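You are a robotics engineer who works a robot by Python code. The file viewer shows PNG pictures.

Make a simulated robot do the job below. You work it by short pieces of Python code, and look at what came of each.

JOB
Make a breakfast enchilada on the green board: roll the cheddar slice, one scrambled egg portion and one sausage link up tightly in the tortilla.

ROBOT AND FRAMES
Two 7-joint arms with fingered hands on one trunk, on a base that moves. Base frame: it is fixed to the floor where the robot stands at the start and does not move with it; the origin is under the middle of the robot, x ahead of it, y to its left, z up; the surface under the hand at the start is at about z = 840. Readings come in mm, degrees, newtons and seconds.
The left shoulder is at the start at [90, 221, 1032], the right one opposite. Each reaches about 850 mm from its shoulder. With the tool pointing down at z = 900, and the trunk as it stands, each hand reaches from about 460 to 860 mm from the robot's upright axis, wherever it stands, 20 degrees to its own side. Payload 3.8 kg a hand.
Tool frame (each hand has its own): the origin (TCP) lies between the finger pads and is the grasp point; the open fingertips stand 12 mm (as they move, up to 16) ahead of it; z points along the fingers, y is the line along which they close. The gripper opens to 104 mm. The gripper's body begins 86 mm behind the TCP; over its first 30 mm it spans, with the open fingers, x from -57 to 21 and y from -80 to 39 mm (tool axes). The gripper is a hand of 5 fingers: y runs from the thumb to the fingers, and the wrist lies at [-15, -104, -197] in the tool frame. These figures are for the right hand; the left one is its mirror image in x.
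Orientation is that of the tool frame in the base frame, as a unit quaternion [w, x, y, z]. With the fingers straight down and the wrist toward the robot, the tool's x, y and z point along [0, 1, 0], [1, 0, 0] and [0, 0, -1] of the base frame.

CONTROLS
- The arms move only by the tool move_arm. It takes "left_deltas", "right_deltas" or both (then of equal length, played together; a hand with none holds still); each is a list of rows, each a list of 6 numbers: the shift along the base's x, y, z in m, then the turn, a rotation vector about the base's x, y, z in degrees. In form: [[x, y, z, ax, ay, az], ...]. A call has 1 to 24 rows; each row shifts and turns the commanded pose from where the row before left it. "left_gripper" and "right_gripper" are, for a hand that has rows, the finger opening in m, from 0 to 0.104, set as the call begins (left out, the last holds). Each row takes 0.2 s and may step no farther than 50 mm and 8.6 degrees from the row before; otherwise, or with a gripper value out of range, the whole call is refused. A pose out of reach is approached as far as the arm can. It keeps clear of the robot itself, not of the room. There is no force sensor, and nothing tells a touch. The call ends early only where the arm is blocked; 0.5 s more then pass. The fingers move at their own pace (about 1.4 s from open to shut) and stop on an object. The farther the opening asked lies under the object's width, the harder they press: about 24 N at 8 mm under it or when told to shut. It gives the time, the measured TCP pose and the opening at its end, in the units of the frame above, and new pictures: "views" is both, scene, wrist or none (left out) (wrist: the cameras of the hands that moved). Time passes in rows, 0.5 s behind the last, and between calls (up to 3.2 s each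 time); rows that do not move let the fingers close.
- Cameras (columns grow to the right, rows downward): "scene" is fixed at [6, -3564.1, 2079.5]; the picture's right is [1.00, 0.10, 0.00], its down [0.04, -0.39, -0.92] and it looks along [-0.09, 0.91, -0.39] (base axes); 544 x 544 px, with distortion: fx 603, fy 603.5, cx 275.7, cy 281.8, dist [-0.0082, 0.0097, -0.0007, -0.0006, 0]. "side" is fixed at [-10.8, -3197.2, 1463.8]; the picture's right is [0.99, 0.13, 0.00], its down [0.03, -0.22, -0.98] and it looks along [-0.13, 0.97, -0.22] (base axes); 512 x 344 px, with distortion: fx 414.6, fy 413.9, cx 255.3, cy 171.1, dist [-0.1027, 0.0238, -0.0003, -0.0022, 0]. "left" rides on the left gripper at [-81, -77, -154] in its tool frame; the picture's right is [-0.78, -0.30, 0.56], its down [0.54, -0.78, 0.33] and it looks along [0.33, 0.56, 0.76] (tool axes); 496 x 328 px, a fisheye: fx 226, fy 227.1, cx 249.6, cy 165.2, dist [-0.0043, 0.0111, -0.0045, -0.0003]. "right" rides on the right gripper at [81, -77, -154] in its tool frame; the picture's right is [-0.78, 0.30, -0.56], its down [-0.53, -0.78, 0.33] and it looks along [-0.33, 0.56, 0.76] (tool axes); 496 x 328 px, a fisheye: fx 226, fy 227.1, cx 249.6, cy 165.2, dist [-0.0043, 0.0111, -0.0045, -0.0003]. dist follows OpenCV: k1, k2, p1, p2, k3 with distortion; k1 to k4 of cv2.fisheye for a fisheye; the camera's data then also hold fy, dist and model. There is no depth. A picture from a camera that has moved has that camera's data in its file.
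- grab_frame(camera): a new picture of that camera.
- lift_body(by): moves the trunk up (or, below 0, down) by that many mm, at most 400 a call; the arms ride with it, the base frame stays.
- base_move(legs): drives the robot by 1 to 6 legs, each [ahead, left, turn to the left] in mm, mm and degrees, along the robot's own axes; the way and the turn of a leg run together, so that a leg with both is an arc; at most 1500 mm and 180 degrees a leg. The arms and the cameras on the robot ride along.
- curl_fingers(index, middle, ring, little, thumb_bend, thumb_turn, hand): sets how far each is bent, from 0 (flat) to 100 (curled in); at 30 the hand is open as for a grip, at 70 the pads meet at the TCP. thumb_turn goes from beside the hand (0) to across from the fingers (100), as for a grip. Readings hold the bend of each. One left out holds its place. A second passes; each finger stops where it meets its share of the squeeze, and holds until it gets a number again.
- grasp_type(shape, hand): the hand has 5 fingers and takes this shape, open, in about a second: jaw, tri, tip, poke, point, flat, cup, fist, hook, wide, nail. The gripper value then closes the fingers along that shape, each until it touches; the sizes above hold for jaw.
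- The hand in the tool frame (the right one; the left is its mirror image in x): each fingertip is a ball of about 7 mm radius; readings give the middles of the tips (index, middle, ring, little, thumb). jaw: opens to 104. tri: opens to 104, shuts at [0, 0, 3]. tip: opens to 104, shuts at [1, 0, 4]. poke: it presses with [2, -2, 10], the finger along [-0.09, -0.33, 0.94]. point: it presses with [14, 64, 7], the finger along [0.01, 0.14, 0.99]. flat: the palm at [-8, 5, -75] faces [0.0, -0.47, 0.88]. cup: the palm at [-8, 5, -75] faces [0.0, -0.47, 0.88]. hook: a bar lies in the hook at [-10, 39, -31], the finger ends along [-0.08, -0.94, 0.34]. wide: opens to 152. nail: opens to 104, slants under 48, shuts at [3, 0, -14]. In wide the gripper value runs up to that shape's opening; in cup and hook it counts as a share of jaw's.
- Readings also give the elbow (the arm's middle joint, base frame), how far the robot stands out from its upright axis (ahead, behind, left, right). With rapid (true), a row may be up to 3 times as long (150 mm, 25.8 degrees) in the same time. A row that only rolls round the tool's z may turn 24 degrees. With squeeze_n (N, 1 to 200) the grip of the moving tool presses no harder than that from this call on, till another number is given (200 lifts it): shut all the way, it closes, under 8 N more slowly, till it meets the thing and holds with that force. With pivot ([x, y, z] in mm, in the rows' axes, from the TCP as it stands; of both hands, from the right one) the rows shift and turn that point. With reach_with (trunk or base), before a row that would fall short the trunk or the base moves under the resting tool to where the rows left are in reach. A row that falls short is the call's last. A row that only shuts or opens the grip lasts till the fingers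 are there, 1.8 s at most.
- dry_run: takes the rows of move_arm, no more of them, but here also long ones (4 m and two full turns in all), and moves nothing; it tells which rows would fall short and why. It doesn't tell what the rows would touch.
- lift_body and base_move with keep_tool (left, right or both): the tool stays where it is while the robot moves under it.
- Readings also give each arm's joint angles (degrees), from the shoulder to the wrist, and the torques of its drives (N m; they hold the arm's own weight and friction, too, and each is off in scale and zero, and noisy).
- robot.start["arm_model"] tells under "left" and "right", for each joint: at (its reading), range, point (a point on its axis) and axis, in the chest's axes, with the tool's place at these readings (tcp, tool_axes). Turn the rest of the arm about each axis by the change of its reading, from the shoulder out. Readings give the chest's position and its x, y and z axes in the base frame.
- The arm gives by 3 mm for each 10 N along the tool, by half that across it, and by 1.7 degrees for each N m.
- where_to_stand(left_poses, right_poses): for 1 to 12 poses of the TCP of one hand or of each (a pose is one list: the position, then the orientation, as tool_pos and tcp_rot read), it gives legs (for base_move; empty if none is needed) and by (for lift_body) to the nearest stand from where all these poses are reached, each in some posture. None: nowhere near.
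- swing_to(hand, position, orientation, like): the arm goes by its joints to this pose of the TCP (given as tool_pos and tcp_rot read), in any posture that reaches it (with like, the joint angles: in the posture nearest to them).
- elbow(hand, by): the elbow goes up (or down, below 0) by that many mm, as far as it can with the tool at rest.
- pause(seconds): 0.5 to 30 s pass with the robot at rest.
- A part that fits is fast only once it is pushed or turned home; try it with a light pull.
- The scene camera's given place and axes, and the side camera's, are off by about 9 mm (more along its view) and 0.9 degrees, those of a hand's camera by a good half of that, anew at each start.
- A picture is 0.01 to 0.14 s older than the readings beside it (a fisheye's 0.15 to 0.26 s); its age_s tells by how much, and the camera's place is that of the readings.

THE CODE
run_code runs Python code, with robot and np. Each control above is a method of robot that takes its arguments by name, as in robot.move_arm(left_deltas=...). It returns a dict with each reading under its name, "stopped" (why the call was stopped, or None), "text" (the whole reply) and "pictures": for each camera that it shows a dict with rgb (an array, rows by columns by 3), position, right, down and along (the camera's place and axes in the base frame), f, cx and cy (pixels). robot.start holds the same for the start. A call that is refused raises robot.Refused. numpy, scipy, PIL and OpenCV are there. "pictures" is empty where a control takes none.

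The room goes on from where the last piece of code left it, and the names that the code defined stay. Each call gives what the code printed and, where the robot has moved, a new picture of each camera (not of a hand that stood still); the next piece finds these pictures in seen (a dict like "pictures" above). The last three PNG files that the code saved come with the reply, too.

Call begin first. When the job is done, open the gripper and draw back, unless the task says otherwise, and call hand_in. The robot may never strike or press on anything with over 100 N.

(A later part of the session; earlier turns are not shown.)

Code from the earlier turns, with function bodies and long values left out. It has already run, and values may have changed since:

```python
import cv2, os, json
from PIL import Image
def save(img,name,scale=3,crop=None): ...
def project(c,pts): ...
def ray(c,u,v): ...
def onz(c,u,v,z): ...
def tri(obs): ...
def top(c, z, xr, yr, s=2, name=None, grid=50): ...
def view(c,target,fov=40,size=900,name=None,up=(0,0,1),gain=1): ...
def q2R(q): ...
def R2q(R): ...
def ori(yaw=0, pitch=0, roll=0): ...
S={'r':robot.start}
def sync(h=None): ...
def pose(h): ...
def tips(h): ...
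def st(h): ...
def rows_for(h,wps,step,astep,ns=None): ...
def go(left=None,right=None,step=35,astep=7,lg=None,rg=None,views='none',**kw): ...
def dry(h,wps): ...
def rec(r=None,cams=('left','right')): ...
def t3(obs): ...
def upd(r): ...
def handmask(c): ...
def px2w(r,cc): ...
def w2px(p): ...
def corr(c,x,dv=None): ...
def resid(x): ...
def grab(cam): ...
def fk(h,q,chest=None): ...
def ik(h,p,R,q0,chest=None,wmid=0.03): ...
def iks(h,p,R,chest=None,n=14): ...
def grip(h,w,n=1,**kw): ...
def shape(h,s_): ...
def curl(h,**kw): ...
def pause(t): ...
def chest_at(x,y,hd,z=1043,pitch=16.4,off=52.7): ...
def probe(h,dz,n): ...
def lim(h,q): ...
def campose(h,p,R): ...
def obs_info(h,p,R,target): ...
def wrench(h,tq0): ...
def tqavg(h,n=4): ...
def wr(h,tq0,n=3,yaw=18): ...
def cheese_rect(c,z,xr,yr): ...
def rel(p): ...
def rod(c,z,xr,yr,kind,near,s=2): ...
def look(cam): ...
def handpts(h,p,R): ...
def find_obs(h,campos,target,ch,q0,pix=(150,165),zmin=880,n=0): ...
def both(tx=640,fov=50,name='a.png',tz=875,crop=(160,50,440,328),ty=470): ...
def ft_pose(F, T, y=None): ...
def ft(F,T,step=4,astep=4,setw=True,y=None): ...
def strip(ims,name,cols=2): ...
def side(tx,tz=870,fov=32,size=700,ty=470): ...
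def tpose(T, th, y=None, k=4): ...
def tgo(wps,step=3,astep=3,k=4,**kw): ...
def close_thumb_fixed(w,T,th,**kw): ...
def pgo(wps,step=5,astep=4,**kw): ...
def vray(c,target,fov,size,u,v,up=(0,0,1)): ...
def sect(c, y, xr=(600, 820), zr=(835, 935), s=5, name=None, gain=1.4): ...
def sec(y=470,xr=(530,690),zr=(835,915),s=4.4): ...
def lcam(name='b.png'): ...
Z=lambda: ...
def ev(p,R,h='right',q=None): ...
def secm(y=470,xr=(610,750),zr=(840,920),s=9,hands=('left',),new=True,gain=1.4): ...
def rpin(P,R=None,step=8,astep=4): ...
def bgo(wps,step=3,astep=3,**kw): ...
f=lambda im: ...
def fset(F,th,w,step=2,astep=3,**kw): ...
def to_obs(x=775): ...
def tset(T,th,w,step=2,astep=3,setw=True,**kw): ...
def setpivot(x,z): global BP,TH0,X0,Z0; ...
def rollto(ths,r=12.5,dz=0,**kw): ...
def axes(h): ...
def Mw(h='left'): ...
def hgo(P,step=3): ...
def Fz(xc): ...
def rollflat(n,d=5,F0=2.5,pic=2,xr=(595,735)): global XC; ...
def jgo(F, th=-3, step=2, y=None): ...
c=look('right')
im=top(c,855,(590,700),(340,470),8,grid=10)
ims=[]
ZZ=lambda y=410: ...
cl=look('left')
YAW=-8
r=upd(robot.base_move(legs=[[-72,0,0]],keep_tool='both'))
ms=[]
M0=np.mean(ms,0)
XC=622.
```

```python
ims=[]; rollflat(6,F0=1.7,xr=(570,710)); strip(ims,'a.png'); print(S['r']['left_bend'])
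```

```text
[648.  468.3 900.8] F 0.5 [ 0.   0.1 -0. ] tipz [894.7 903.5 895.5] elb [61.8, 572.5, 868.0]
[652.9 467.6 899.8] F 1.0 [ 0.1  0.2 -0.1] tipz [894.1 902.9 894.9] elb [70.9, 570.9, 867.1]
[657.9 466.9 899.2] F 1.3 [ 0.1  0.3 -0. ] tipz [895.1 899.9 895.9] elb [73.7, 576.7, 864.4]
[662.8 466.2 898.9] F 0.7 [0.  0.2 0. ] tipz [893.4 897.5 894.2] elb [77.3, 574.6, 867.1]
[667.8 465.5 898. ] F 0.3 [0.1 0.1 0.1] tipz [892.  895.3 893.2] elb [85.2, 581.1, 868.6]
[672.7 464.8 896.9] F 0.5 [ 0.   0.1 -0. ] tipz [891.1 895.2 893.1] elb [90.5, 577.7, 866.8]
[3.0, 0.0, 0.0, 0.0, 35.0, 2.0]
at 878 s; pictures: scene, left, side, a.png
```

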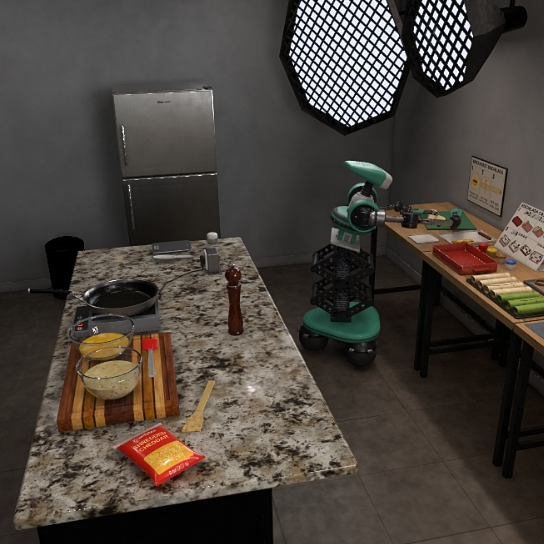

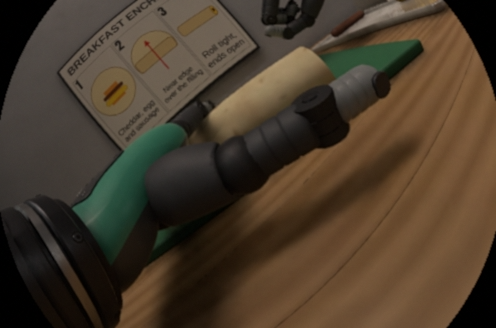

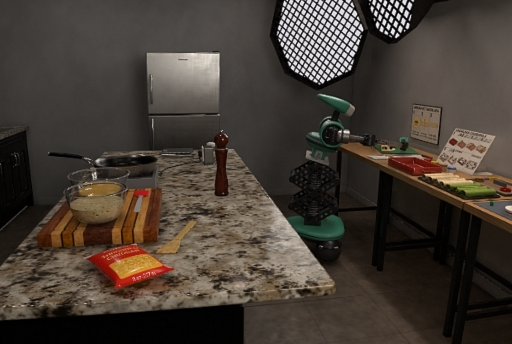

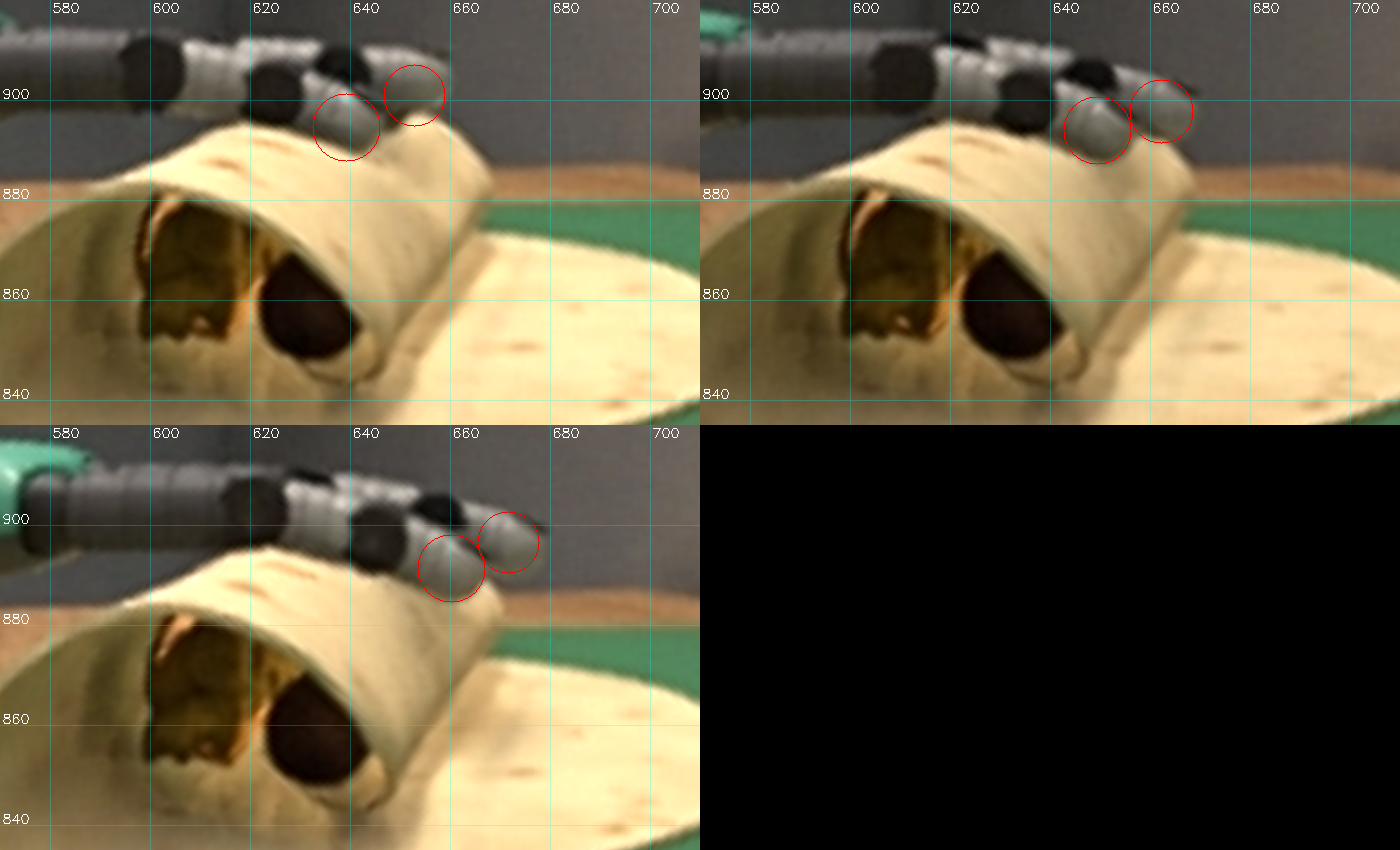

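```python
hgo(S['P']+[0,0,12],step=3); hgo([660,468,975],step=14)
shape('left','tri'); grip('left',72); pause(1); st('left'); print(S['r']['left_fingertips'])
YAW=-9; Y0=467
tset((582,915),22,72,step=12,setw=False); tset((584,875),22,72,step=8,setw=False); tset((588,861.5),22,72,step=3,setw=False)
print(S['r']['left_joint angles'],S['r']['left_elbow'])
Image.fromarray(secm(467,(560,700),(835,925),9,gain=1.6)).save('a.png'); cl=look('left'); top(cl,865,(560,760),(330,620),4,'b.png',grid=20); print(cl['position'])
```

```text
left pos [584.  467.5 898.3] err [ 3.6 -1.   2.8] rerr [-0.   0.3 -0.2] w 72.6 bend [42.0, 43.0, 95.0, 96.0, 42.0, 99.0]
[[-9.1, 43.0, 4.1], [8.8, 43.2, 4.3], [25.6, -6.3, -55.9], [36.0, -8.7, -62.8], [0.1, -44.5, 2.8]]
w 72.6 I [663.8 947.7] M [666.9 947.5] T [584.5 916.8] err [ 3.6 -0.4  2.2] tq [-0.46, 0.83, -0.14]
w 72.6 I [665.3 906.5] M [668.4 906.3] T [586.  875.4] err [ 3.1 -2.1  0.9] tq [-0.55, 0.95, -0.05]
w 72.6 I [669.1 893.5] M [672.2 893.3] T [589.8 862.6] err [ 2.9 -3.8  1.5] tq [-0.54, 0.95, -0.1]
[-2.8, 79.4, 22.2, 122.9, 58.3, -43.5, 29.5] [167.1, 634.6, 989.2]
[490.8 396.1 995.7]
at 889 s; pictures: scene, left, side, a.png, b.png
```

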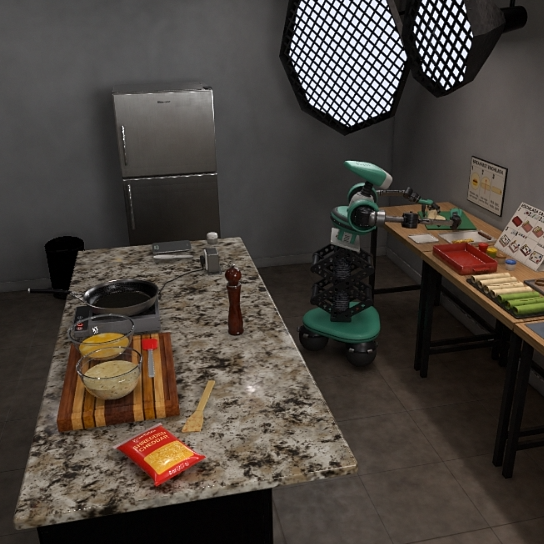

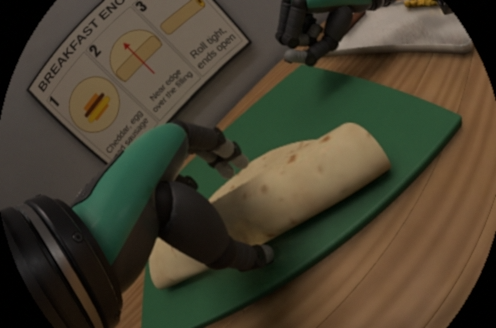

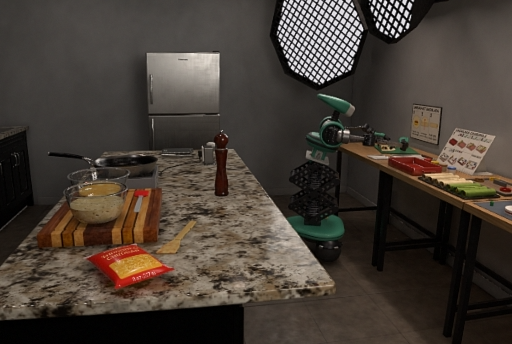

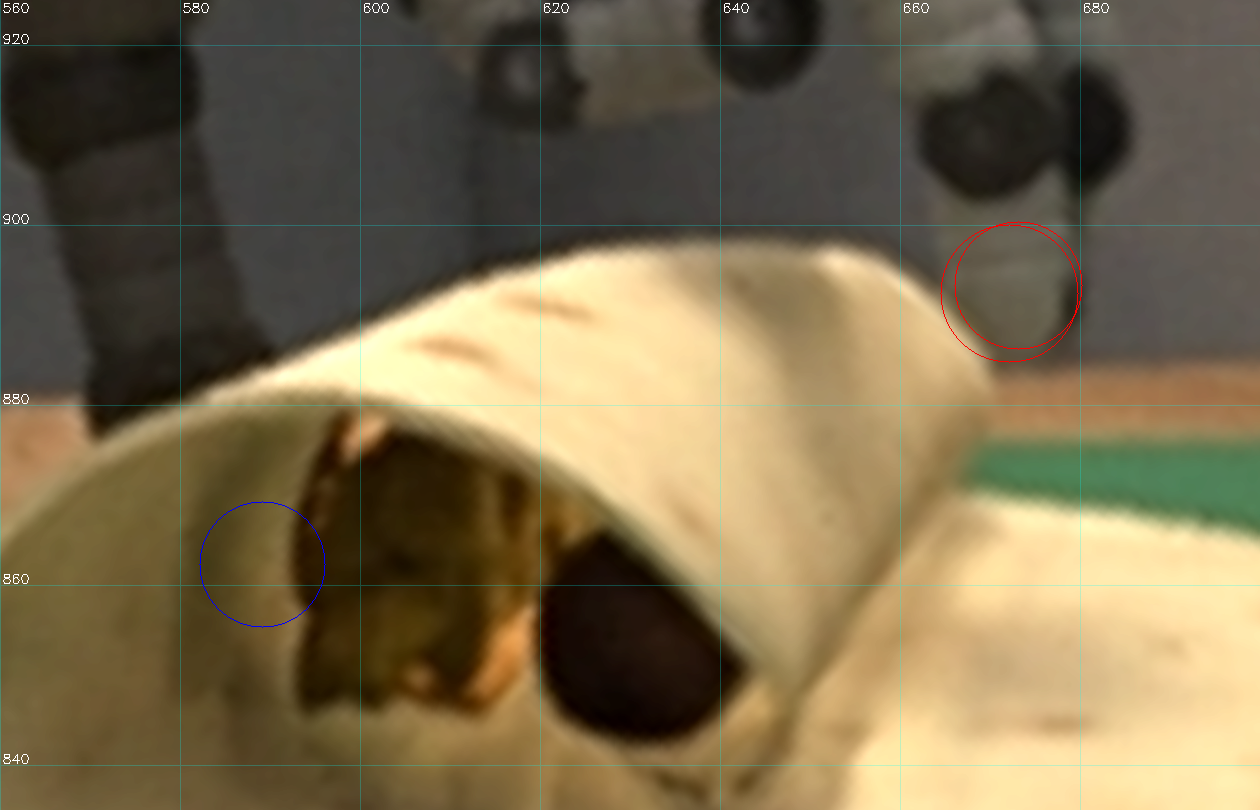

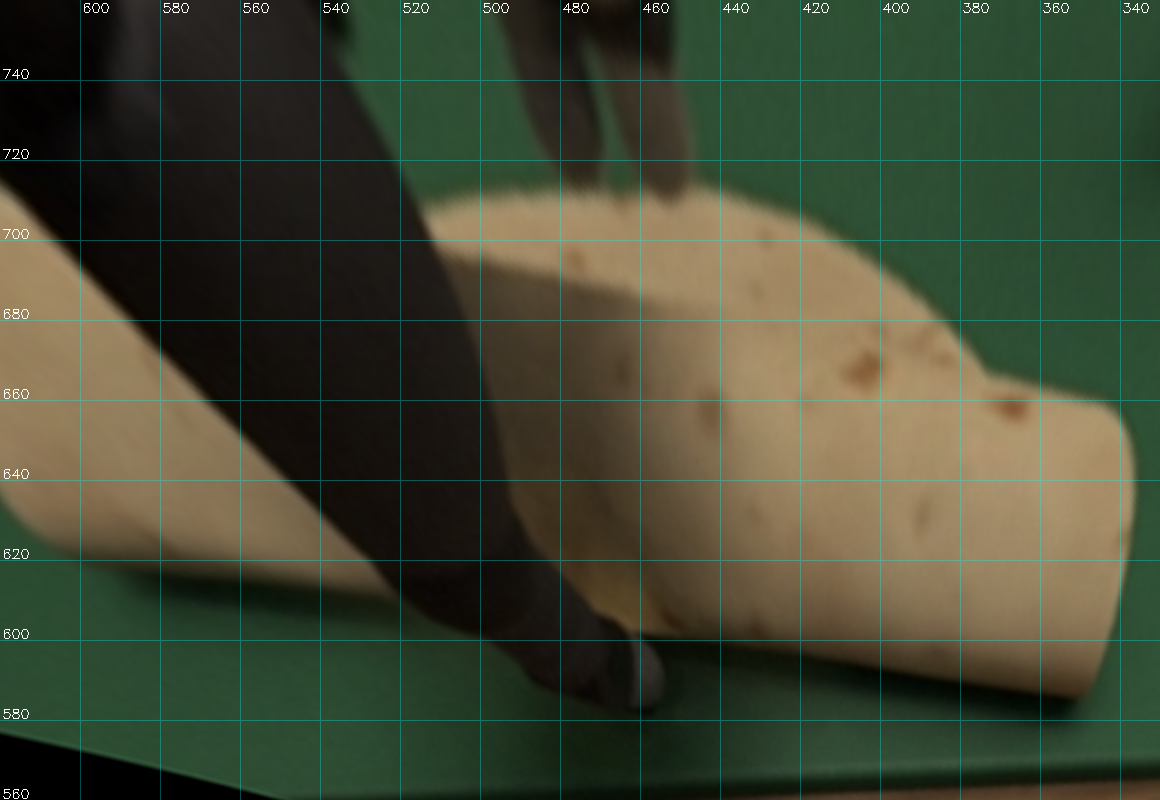

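```python
import inspect
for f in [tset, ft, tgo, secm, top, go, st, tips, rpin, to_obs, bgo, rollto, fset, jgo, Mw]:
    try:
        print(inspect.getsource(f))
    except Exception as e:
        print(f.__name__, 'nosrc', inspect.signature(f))
st()
print(Y0,YAW)
```

```text
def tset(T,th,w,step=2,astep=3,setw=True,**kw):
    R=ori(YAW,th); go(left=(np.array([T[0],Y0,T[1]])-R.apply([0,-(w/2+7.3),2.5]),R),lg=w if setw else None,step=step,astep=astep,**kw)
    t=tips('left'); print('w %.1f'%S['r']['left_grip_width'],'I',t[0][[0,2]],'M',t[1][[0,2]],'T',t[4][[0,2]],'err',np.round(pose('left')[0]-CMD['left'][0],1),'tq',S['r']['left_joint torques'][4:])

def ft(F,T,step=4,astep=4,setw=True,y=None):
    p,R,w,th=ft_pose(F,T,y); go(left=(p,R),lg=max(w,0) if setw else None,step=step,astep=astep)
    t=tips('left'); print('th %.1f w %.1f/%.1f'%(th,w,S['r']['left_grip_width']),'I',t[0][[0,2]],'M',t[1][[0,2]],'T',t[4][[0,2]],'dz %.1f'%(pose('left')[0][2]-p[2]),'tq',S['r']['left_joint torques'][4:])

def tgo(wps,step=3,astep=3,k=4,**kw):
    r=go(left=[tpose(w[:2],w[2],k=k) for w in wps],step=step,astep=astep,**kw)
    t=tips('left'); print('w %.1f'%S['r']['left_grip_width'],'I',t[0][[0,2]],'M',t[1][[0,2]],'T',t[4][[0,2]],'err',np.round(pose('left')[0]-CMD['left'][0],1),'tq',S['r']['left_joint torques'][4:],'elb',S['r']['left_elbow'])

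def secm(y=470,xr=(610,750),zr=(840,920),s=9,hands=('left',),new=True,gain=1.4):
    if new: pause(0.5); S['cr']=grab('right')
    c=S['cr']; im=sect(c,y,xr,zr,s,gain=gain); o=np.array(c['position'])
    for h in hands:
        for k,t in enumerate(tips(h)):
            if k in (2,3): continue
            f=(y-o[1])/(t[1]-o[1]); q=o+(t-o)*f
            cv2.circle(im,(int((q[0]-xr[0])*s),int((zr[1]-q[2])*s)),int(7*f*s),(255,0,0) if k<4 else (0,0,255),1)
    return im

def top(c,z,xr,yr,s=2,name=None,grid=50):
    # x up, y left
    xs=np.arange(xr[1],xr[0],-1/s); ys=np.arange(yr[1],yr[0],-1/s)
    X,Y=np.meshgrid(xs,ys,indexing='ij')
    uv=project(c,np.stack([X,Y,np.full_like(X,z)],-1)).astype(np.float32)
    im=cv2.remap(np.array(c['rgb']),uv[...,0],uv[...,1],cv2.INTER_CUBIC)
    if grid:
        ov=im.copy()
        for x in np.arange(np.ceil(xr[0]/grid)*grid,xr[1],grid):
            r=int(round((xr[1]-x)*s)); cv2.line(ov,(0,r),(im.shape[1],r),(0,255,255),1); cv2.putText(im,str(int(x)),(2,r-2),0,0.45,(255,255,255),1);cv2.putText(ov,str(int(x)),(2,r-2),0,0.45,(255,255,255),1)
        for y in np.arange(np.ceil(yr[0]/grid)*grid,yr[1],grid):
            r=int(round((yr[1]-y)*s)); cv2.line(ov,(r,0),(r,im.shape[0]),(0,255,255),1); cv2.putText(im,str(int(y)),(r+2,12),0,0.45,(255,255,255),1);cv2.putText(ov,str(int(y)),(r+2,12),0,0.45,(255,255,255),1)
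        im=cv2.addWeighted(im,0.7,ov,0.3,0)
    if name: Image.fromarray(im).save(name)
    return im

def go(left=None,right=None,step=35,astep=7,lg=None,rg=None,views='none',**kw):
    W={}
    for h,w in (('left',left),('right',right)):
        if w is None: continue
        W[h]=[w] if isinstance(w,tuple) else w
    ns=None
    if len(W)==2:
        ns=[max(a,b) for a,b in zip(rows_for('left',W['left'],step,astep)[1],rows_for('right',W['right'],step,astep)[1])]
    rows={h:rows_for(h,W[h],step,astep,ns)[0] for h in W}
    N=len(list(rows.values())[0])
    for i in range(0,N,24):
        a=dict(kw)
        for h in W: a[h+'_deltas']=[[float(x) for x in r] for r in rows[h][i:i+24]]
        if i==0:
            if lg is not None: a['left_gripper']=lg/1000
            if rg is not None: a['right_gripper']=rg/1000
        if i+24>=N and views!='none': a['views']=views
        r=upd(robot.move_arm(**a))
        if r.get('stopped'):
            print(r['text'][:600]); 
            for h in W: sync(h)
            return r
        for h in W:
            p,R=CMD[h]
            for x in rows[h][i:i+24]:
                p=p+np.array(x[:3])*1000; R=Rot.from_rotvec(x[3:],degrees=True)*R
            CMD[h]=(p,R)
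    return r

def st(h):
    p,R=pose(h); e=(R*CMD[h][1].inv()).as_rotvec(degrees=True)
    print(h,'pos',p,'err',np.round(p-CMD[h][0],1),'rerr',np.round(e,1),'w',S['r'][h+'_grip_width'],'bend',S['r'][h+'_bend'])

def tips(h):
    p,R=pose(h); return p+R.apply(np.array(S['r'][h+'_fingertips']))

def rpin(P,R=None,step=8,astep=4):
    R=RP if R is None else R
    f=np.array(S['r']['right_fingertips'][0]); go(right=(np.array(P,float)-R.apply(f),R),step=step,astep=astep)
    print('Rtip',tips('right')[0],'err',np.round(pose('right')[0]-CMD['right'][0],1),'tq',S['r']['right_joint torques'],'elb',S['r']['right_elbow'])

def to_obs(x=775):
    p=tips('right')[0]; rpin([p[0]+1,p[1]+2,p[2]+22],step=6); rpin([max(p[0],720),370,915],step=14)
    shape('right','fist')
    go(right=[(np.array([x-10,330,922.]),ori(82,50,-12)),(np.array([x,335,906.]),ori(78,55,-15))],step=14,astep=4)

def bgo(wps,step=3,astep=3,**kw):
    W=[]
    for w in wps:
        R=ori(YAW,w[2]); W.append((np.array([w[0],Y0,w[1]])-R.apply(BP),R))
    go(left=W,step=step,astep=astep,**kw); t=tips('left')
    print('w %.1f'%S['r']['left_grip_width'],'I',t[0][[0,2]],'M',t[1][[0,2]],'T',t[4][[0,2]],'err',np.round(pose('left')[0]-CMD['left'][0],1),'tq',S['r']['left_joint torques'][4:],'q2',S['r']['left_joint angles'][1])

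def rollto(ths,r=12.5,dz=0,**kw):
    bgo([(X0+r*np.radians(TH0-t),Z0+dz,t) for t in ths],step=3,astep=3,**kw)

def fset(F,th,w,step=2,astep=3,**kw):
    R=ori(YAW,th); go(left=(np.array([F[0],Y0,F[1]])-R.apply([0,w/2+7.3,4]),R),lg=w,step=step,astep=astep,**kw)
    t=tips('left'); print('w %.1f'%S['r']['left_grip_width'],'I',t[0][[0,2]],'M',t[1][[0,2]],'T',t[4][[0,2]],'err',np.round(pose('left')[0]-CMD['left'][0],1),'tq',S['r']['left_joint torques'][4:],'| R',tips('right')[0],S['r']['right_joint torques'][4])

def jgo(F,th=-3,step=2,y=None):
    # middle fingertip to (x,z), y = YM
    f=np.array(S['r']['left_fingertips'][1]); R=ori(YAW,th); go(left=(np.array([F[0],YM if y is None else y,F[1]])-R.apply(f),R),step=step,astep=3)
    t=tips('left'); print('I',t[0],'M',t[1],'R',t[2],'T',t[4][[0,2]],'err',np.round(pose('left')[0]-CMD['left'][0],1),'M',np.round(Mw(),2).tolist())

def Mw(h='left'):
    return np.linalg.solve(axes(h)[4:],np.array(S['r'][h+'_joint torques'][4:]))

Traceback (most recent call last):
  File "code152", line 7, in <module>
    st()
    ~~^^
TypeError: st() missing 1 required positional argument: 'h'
at 889 s; pictures: none, as the robot has not moved
```

```python
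st('left'); st('right'); print(Y0,YAW); print(tips('left'))
im=secm(467,(570,750),(835,925),s=6); Image.fromarray(im).save('a.png')
cl=grab('left'); Image.fromarray(cv2.resize(np.array(cl['rgb']),None,fx=2,fy=2,interpolation=cv2.INTER_CUBIC)).save('b.png')
Image.fromarray(cv2.resize(np.array(S['cr']['rgb']),None,fx=2,fy=2,interpolation=cv2.INTER_CUBIC)).save('c.png')
```

```text
left pos [629.5 457.1 881.9] err [ 2.8 -3.8  1.9] rerr [-0.3  0.4 -0.2] w 72.6 bend [42.0, 43.0, 95.0, 96.0, 42.0, 99.0]
right pos [761.  332.4 904.2] err [ 1.  -2.6 -1.8] rerr [-0.4  0.5  0.1] w 0.0 bend [100.0, 100.0, 100.0, 100.0, 86.0, 84.0]
467 -9
[[669.  441.5 894. ]
 [672.1 459.2 893.8]
 [606.8 487.4 930.2]
 [604.5 498.  936.8]
 [589.7 463.5 862.9]]
at 890 s; pictures: scene, side, a.png, b.png, c.png
```

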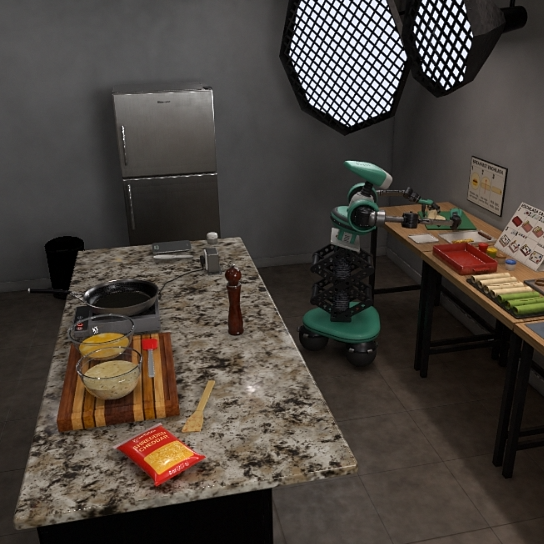

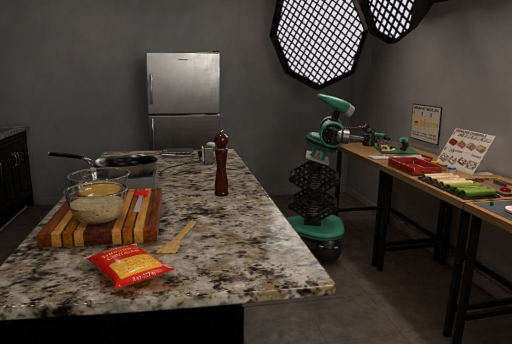

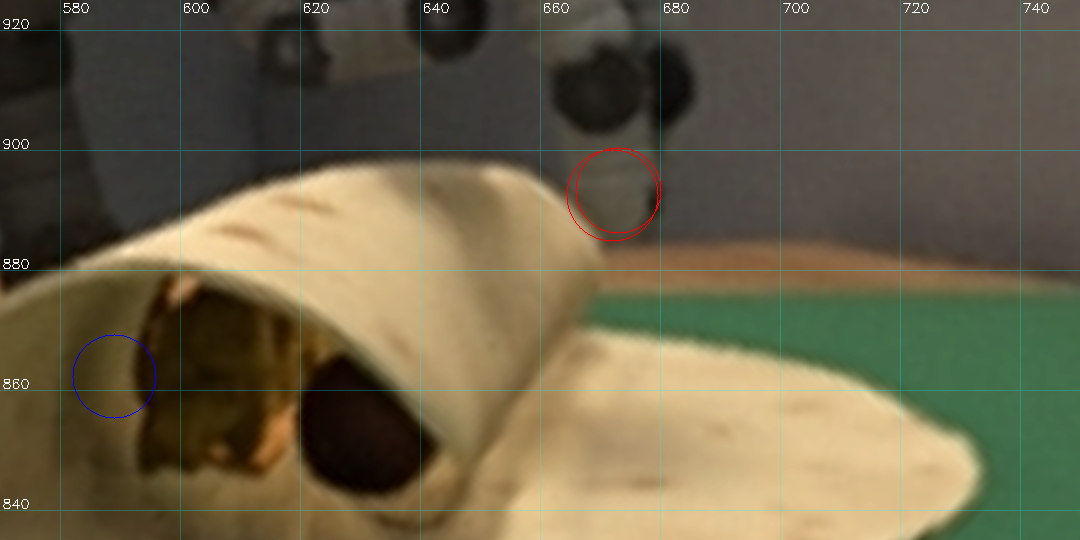

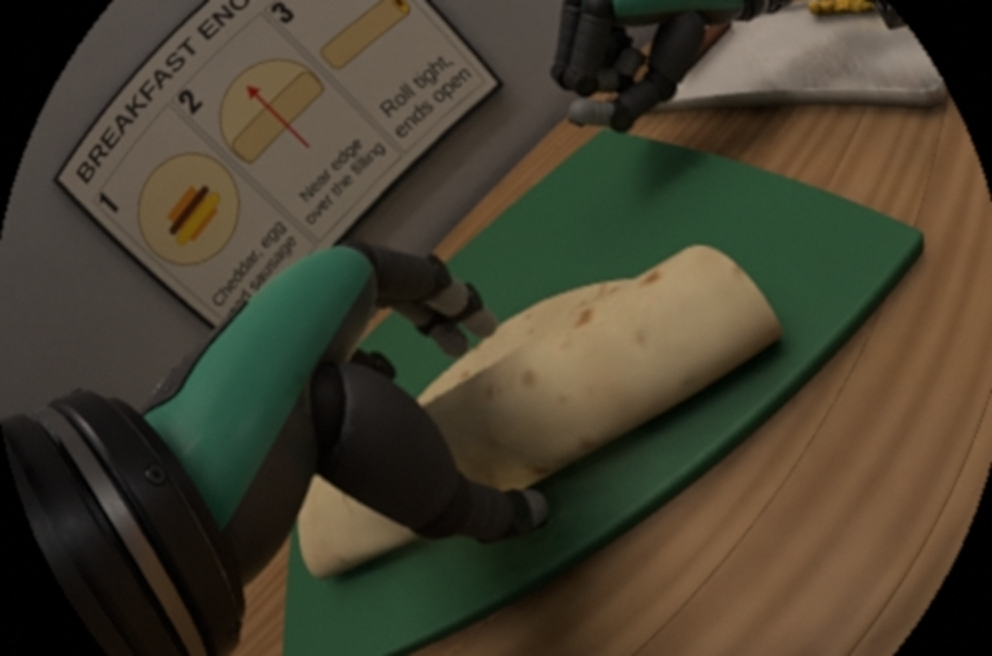

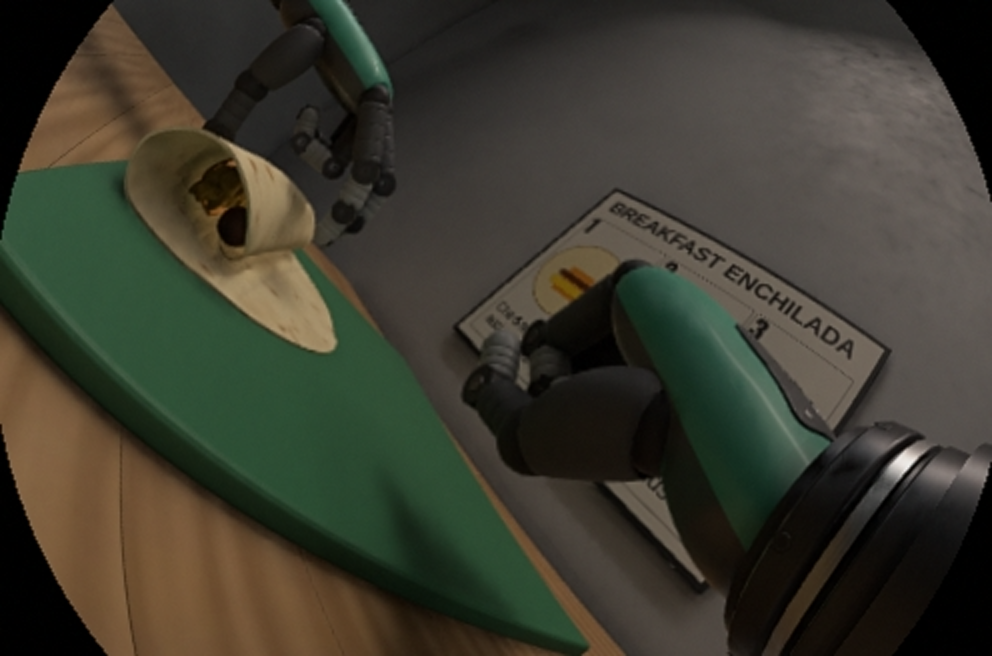

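```python
ims=[]
for P in [(597,861.5),(602,868),(608,875)]:
    Y0=467-0.15*(P[0]-590)
    tset(P,22,72,setw=False)
    ims.append(secm(467,(570,750),(835,925),s=4))
strip(ims,'a.png',2)
cl=grab('left'); Image.fromarray(cv2.resize(np.array(cl['rgb']),None,fx=2,fy=2,interpolation=cv2.INTER_CUBIC)).save('b.png')
```

```text
w 72.5 I [678.2 894. ] M [681.3 893.8] T [598.9 862.4] err [ 3.  -0.7  1.9] tq [-0.51, 0.84, -0.09]
w 69.6 I [683.5 898.6] M [686.6 898.4] T [604.4 868.3] err [ 3.3 -2.  -0. ] tq [-0.49, 0.83, -0.14]
w 70.8 I [689.5 906.5] M [692.6 906.3] T [609.8 874.8] err [ 3.3 -1.6  0.9] tq [-0.48, 0.93, -0.09]
at 896 s; pictures: scene, left, side, a.png, b.png
```

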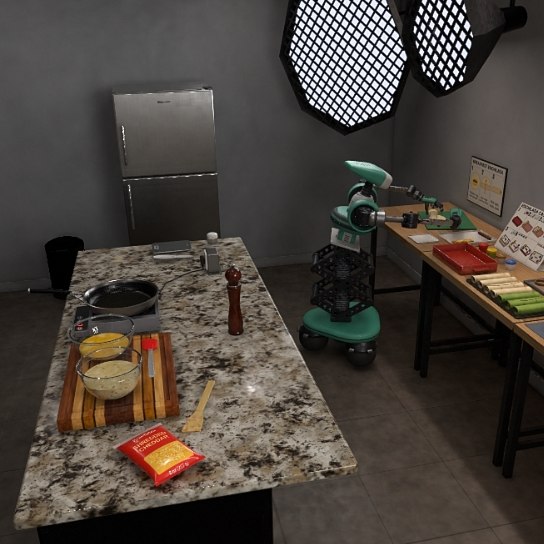

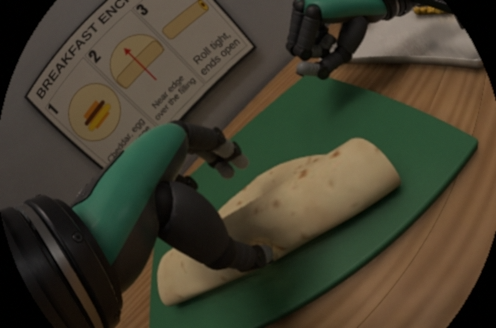

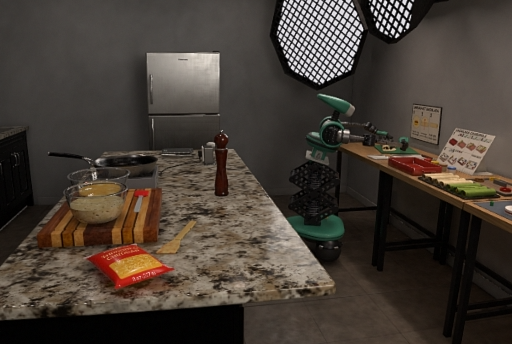

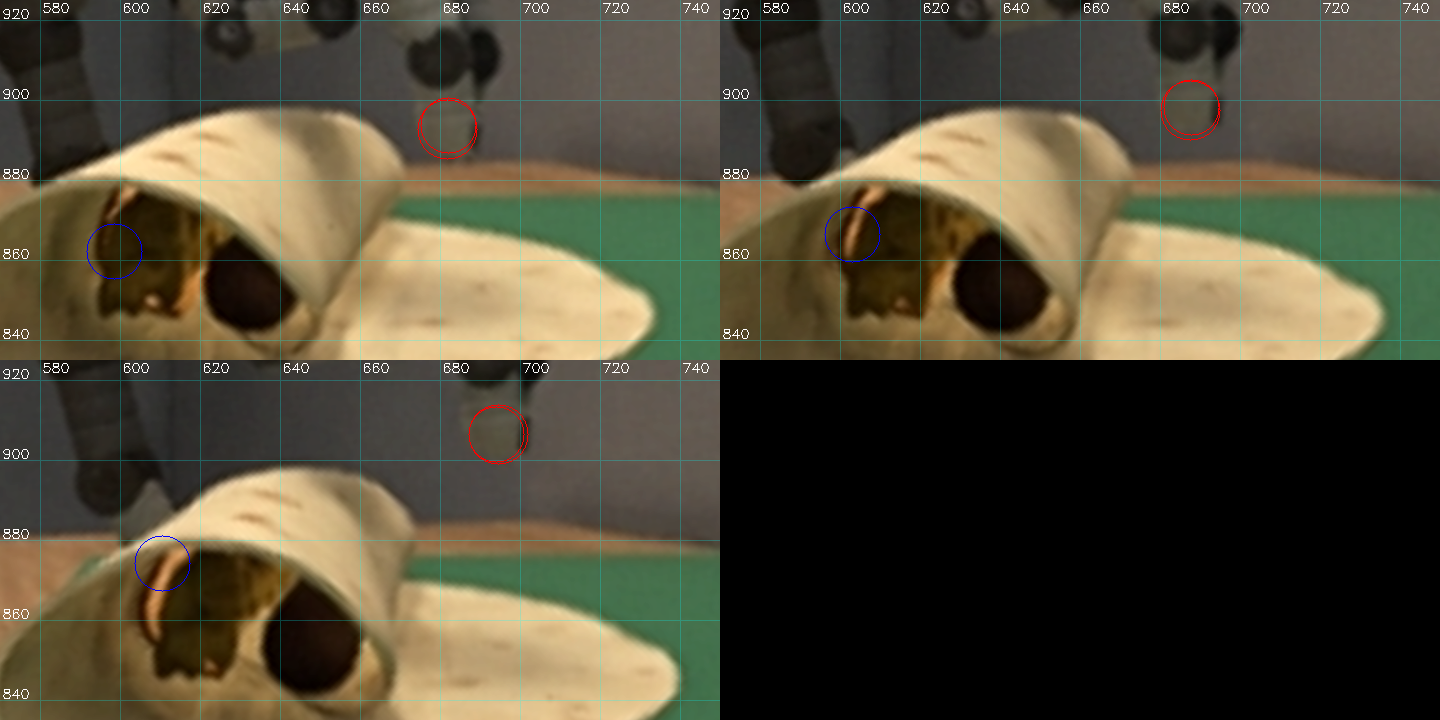

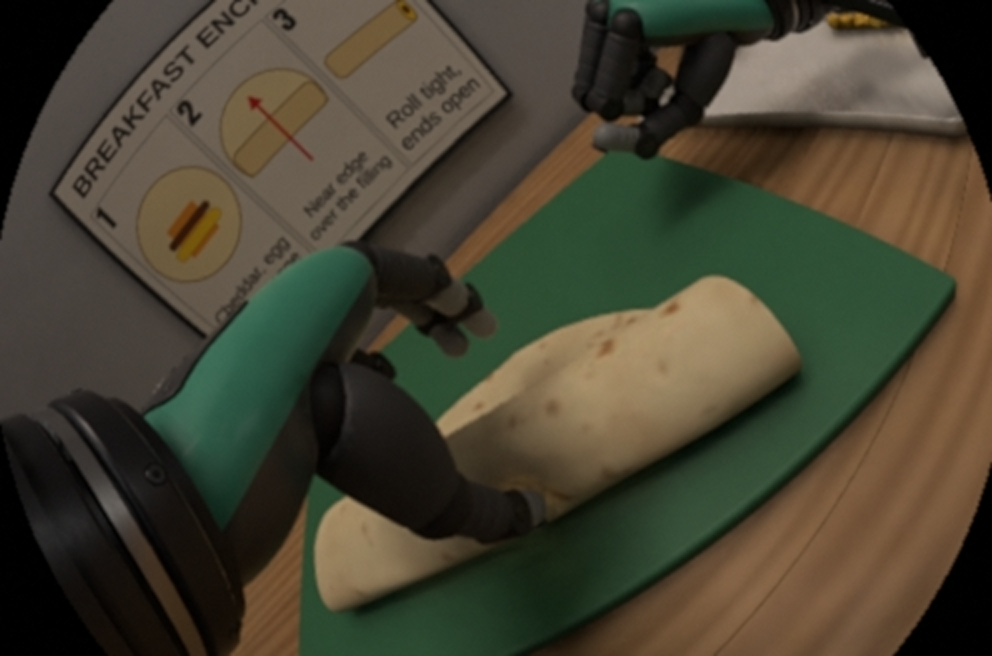

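```python
tset((601,873),22,72,setw=False)
tset((600,861),19,72,setw=False)
im=secm(467,(570,750),(835,925),s=6); Image.fromarray(im).save('a.png')
cl=grab('left')
a=top(cl,866,(570,760),(320,640),s=3,grid=20); b=top(S['cr'],853,(570,760),(320,640),s=3,grid=20)
strip([a,b],'b.png',1)
print(cl['position'],S['cr']['position'])
print(S['r']['left_joint angles'])
```

```text
w 70.3 I [680.7 906.7] M [683.8 906.4] T [602.2 875.5] err [ 1.5 -1.5  3. ] tq [-0.58, 0.79, -0.08]
w 70.6 I [682.1 888.4] M [685.3 888.1] T [602.2 861.3] err [ 2.5 -0.3  0.8] tq [-0.39, 0.86, -0.15]
[509. 395. 998.] [638.3 182.3 910.3]
[-1.2, 91.4, 16.3, 119.0, 62.5, -37.9, 35.3]
at 899 s; pictures: scene, left, side, a.png, b.png
```

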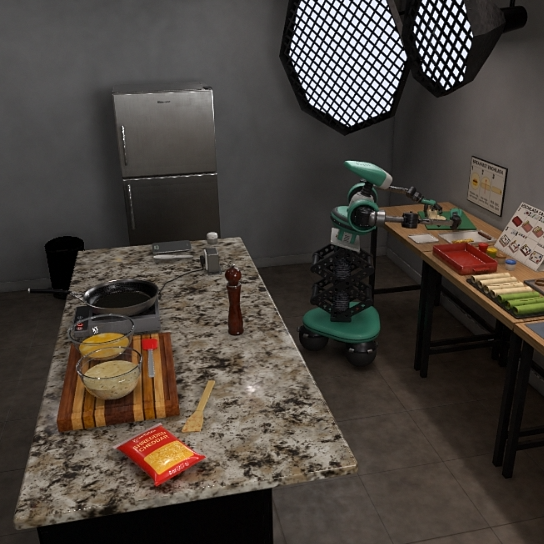

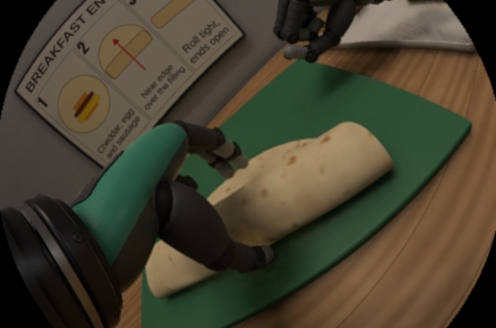

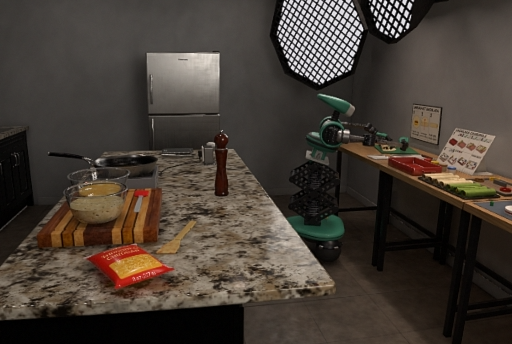

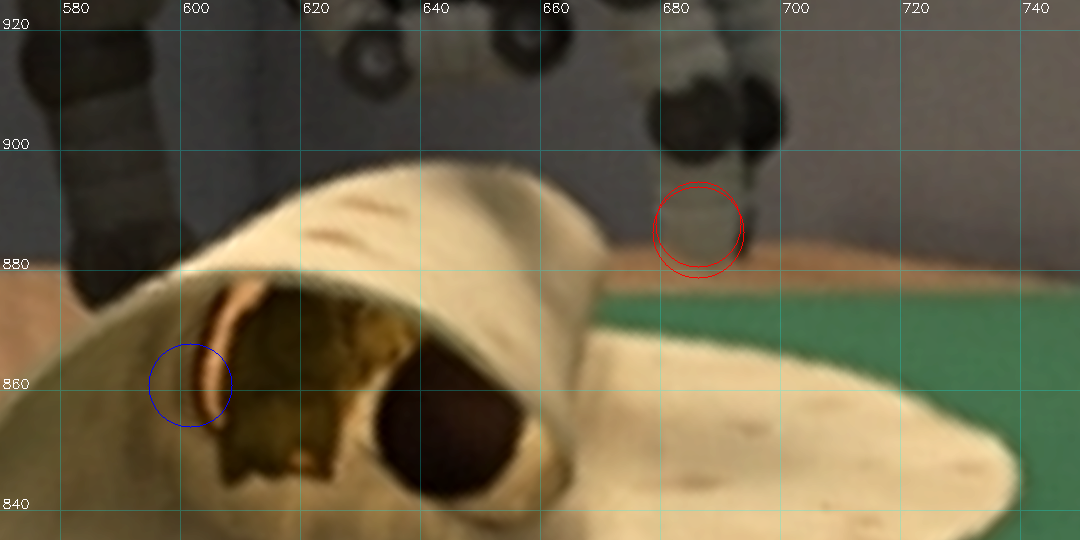

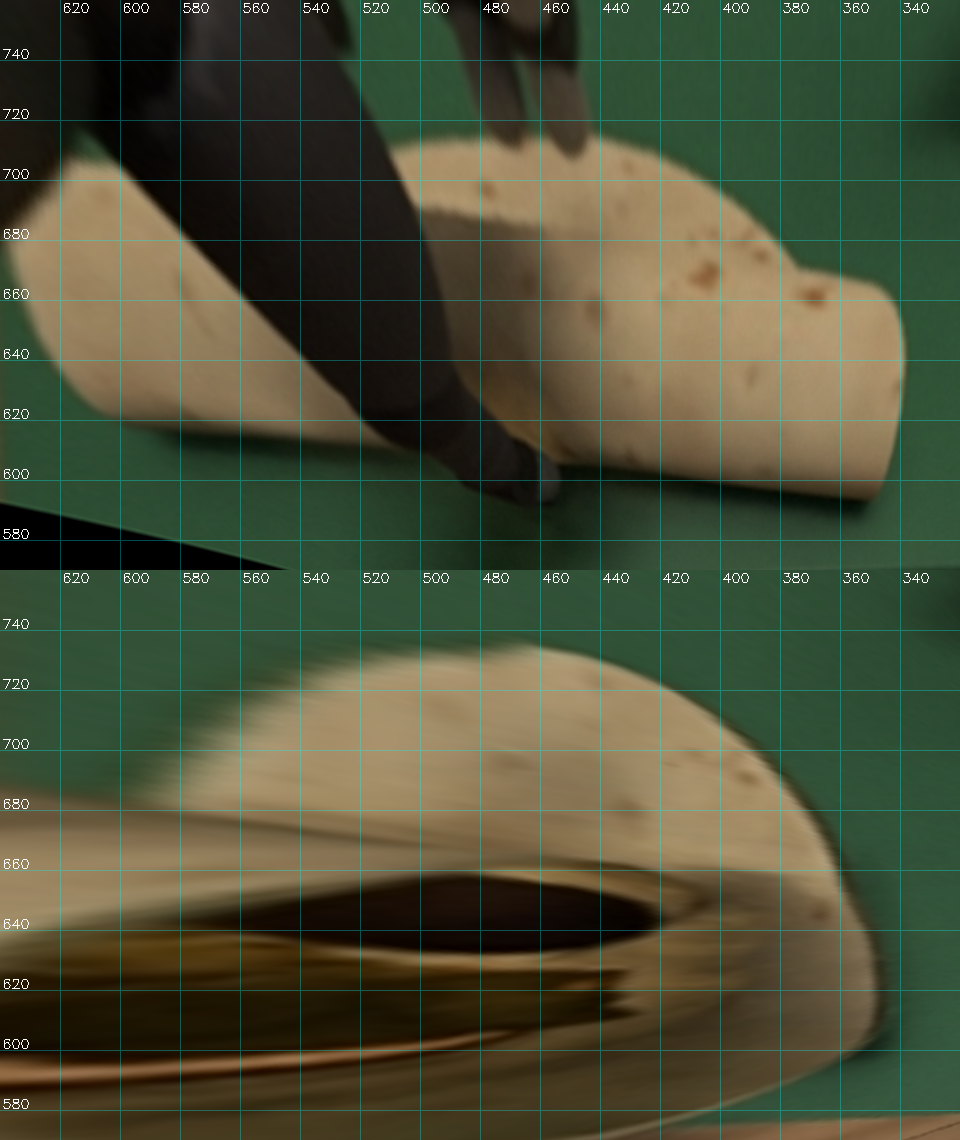

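```python
YAW=-6.5; Y0=465
W=[]
for th,x in [(19,640),(0,642),(-20,648),(-40,660),(-50,680)]:
    W.append((np.array([x,Y0,872.]),ori(YAW,th)))
r=dry('left',W)
print({k:v for k,v in S['r'].items() if 'base' in k or 'chest' in k})
print(robot.start['arm_model']['left'])
```

```text
left hand would fall short: row 5 (row 5: joint 1, 2 at its end (1 is at the shoulder); short by 11.0 mm and 5.0 degrees; the last pose is in reach with the trunk moved by -50.0 mm; with reach_with the robot looks for a place from which the rows are in reach)
left fingertips at the last pose, as now bent (base frame): [[706.0, 452.0, 838.0], [708.0, 470.0, 838.0], [723.0, 485.0, 914.0], [729.0, 495.0, 919.0], [652.0, 468.0, 905.0]]
{'chest position': [112.4, 125.5, 1045.0], 'chest axes': [[0.9602, -0.0085, -0.2791], [0.0088, 1.0, -0.0001], [0.2791, -0.0023, 0.9603]]}
{'at': [39.96, 103.79, 21.7, 102.02, 104.8, -94.71, 16.81], 'range': [[-66.0, 170.0], [-23.0, 147.0], [-147.0, 147.0], [2.0, 144.0], [-164.0, 164.0], [-115.0, 115.0], [-172.0, 172.0]], 'point': [[39.6, 152.0, 0.2], [39.6, 221.0, 0.2], [26.2, 306.1, 16.2], [9.1, 502.0, 79.4], [60.4, 499.3, 175.6], [172.5, 434.9, 357.3], [216.7, 434.9, 324.5]], 'axis': [[0.0, -1.0, -0.0001], [0.7663, 0.0, 0.6425], [0.1532, -0.9712, -0.1827], [0.8631, 0.2215, -0.4538], [-0.5025, 0.2886, -0.815], [-0.1725, -0.9572, -0.2326], [-0.803, -0.0001, 0.596]], 'slides': [False, False, False, False, False, False, False], 'tcp': [328.4, 419.9, 197.6], 'tool_axes': [[0.0001, 1.0, 0.0003], [0.9592, -0.0002, 0.2826], [0.2826, 0.0003, -0.9592]]}
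at 899 s; pictures: scene, side
```

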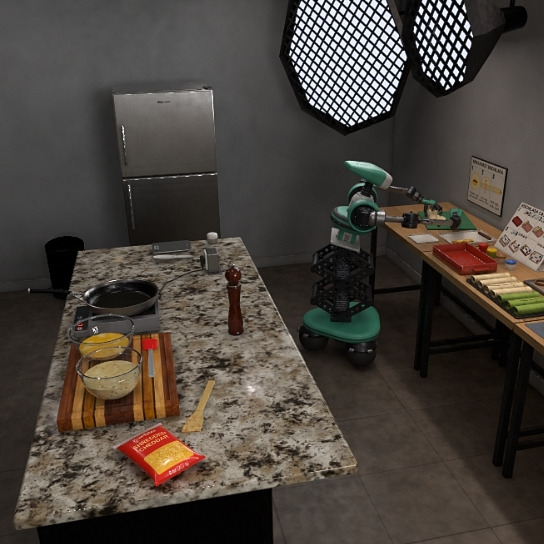

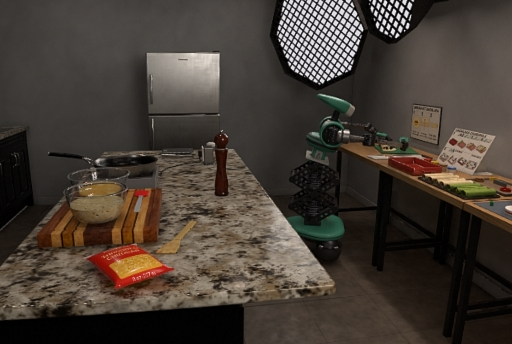

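```python
tset((597,870),19,72,setw=False)
r=upd(robot.base_move(legs=[[40,0,0]],keep_tool='both')); print(r['text'][:300])
sync('left'); sync('right')
go(right=(np.array([778,335,906.]),ori(78,55,-15)),step=8)
ft((678,884),(601,861))
print(S['r']['left_joint angles'],S['r']['right_elbow'])
im=secm(467,(580,760),(835,925),s=6); Image.fromarray(im).save('a.png')
print(S['cr']['position'])
```

```text
w 70.6 I [679.9 897.8] M [682.3 897.5] T [599.2 870.6] err [ 2.4 -1.2  1.2] tq [-0.48, 0.76, -0.08]
time_s: 902.3
left_tool_pos: [639.2, 459.8, 888.0]
left_tcp_rot: [0.124, 0.738, 0.655, 0.106]
left_grip_width: 71.0
left_shape: tri
left_bend: [42.0, 43.0, 95.0, 96.0, 43.0, 99.0]
left_fingertips: [[-9.1, 43.0, 4.1], [8.8, 43.2, 4.3], [25.9, -7.5, -55.1], [36.0, -8.7, -62.8], [-0.5, -43.7, 3.1]]
lef
th 17.7 w 65.8/64.4 I [677.4 883.3] M [678.7 884. ] T [601.8 861.5] dz 0.0 tq [-0.45, 0.57, -0.11]
[-6.9, 71.9, 31.0, 127.4, 58.7, -54.6, 26.2] [475.8, -74.9, 995.2]
[655.9 186.2 910.1]
at 905 s; pictures: scene, right, left, side, a.png
```

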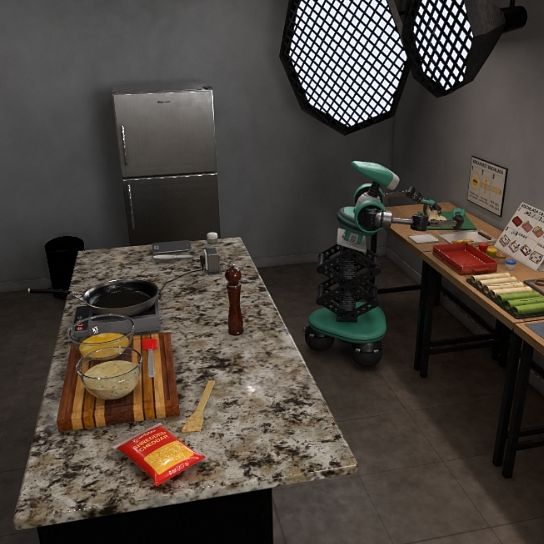

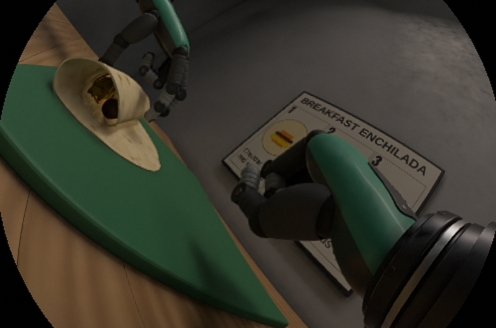

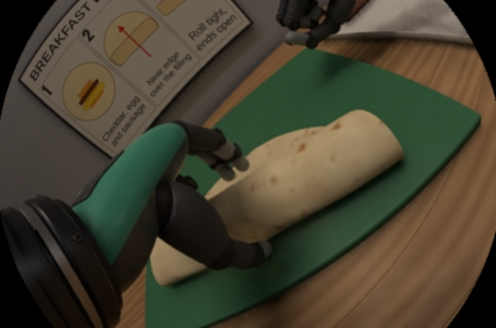

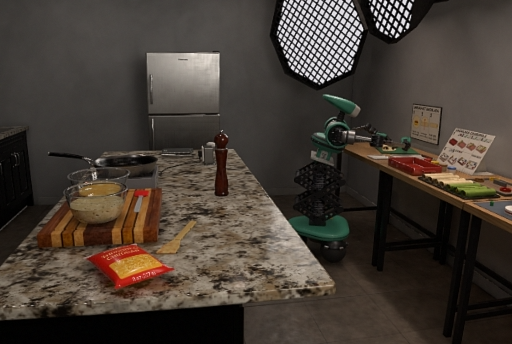

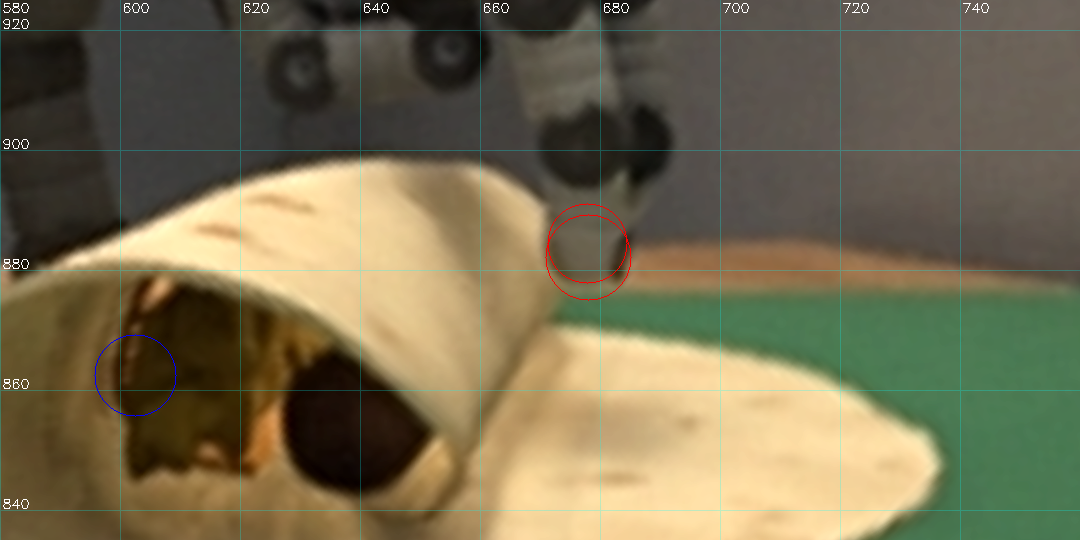

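```python
ft((672,879.5),(604,859.5),step=2)
print(Mw())
grip('left',30,n=5,squeeze_n=3)
t=tips('left'); print(S['r']['left_grip_width'],t[[0,1,4]],Mw())
im=secm(467,(580,760),(835,925),s=6); Image.fromarray(im).save('a.png')
t=tips('left'); print(S['r']['left_grip_width'],t[[0,1,4]],Mw())
```

```text
th 17.6 w 56.3/54.7 I [669.6 881.6] M [672.  881.3] T [605.7 861.1] dz 1.8 tq [-0.29, 0.52, -0.11]
[ 0.  -0.6 -0. ]
43.0 [[665.4 455.8 878.5]
 [667.2 474.5 878.4]
 [610.3 471.2 861.7]] [ 0.  -0.9 -0. ]
43.0 [[665.3 455.8 878.5]
 [667.1 474.5 878.4]
 [610.2 471.2 861.7]] [ 0.  -0.8  0. ]
at 908 s; pictures: scene, left, side, a.png
```

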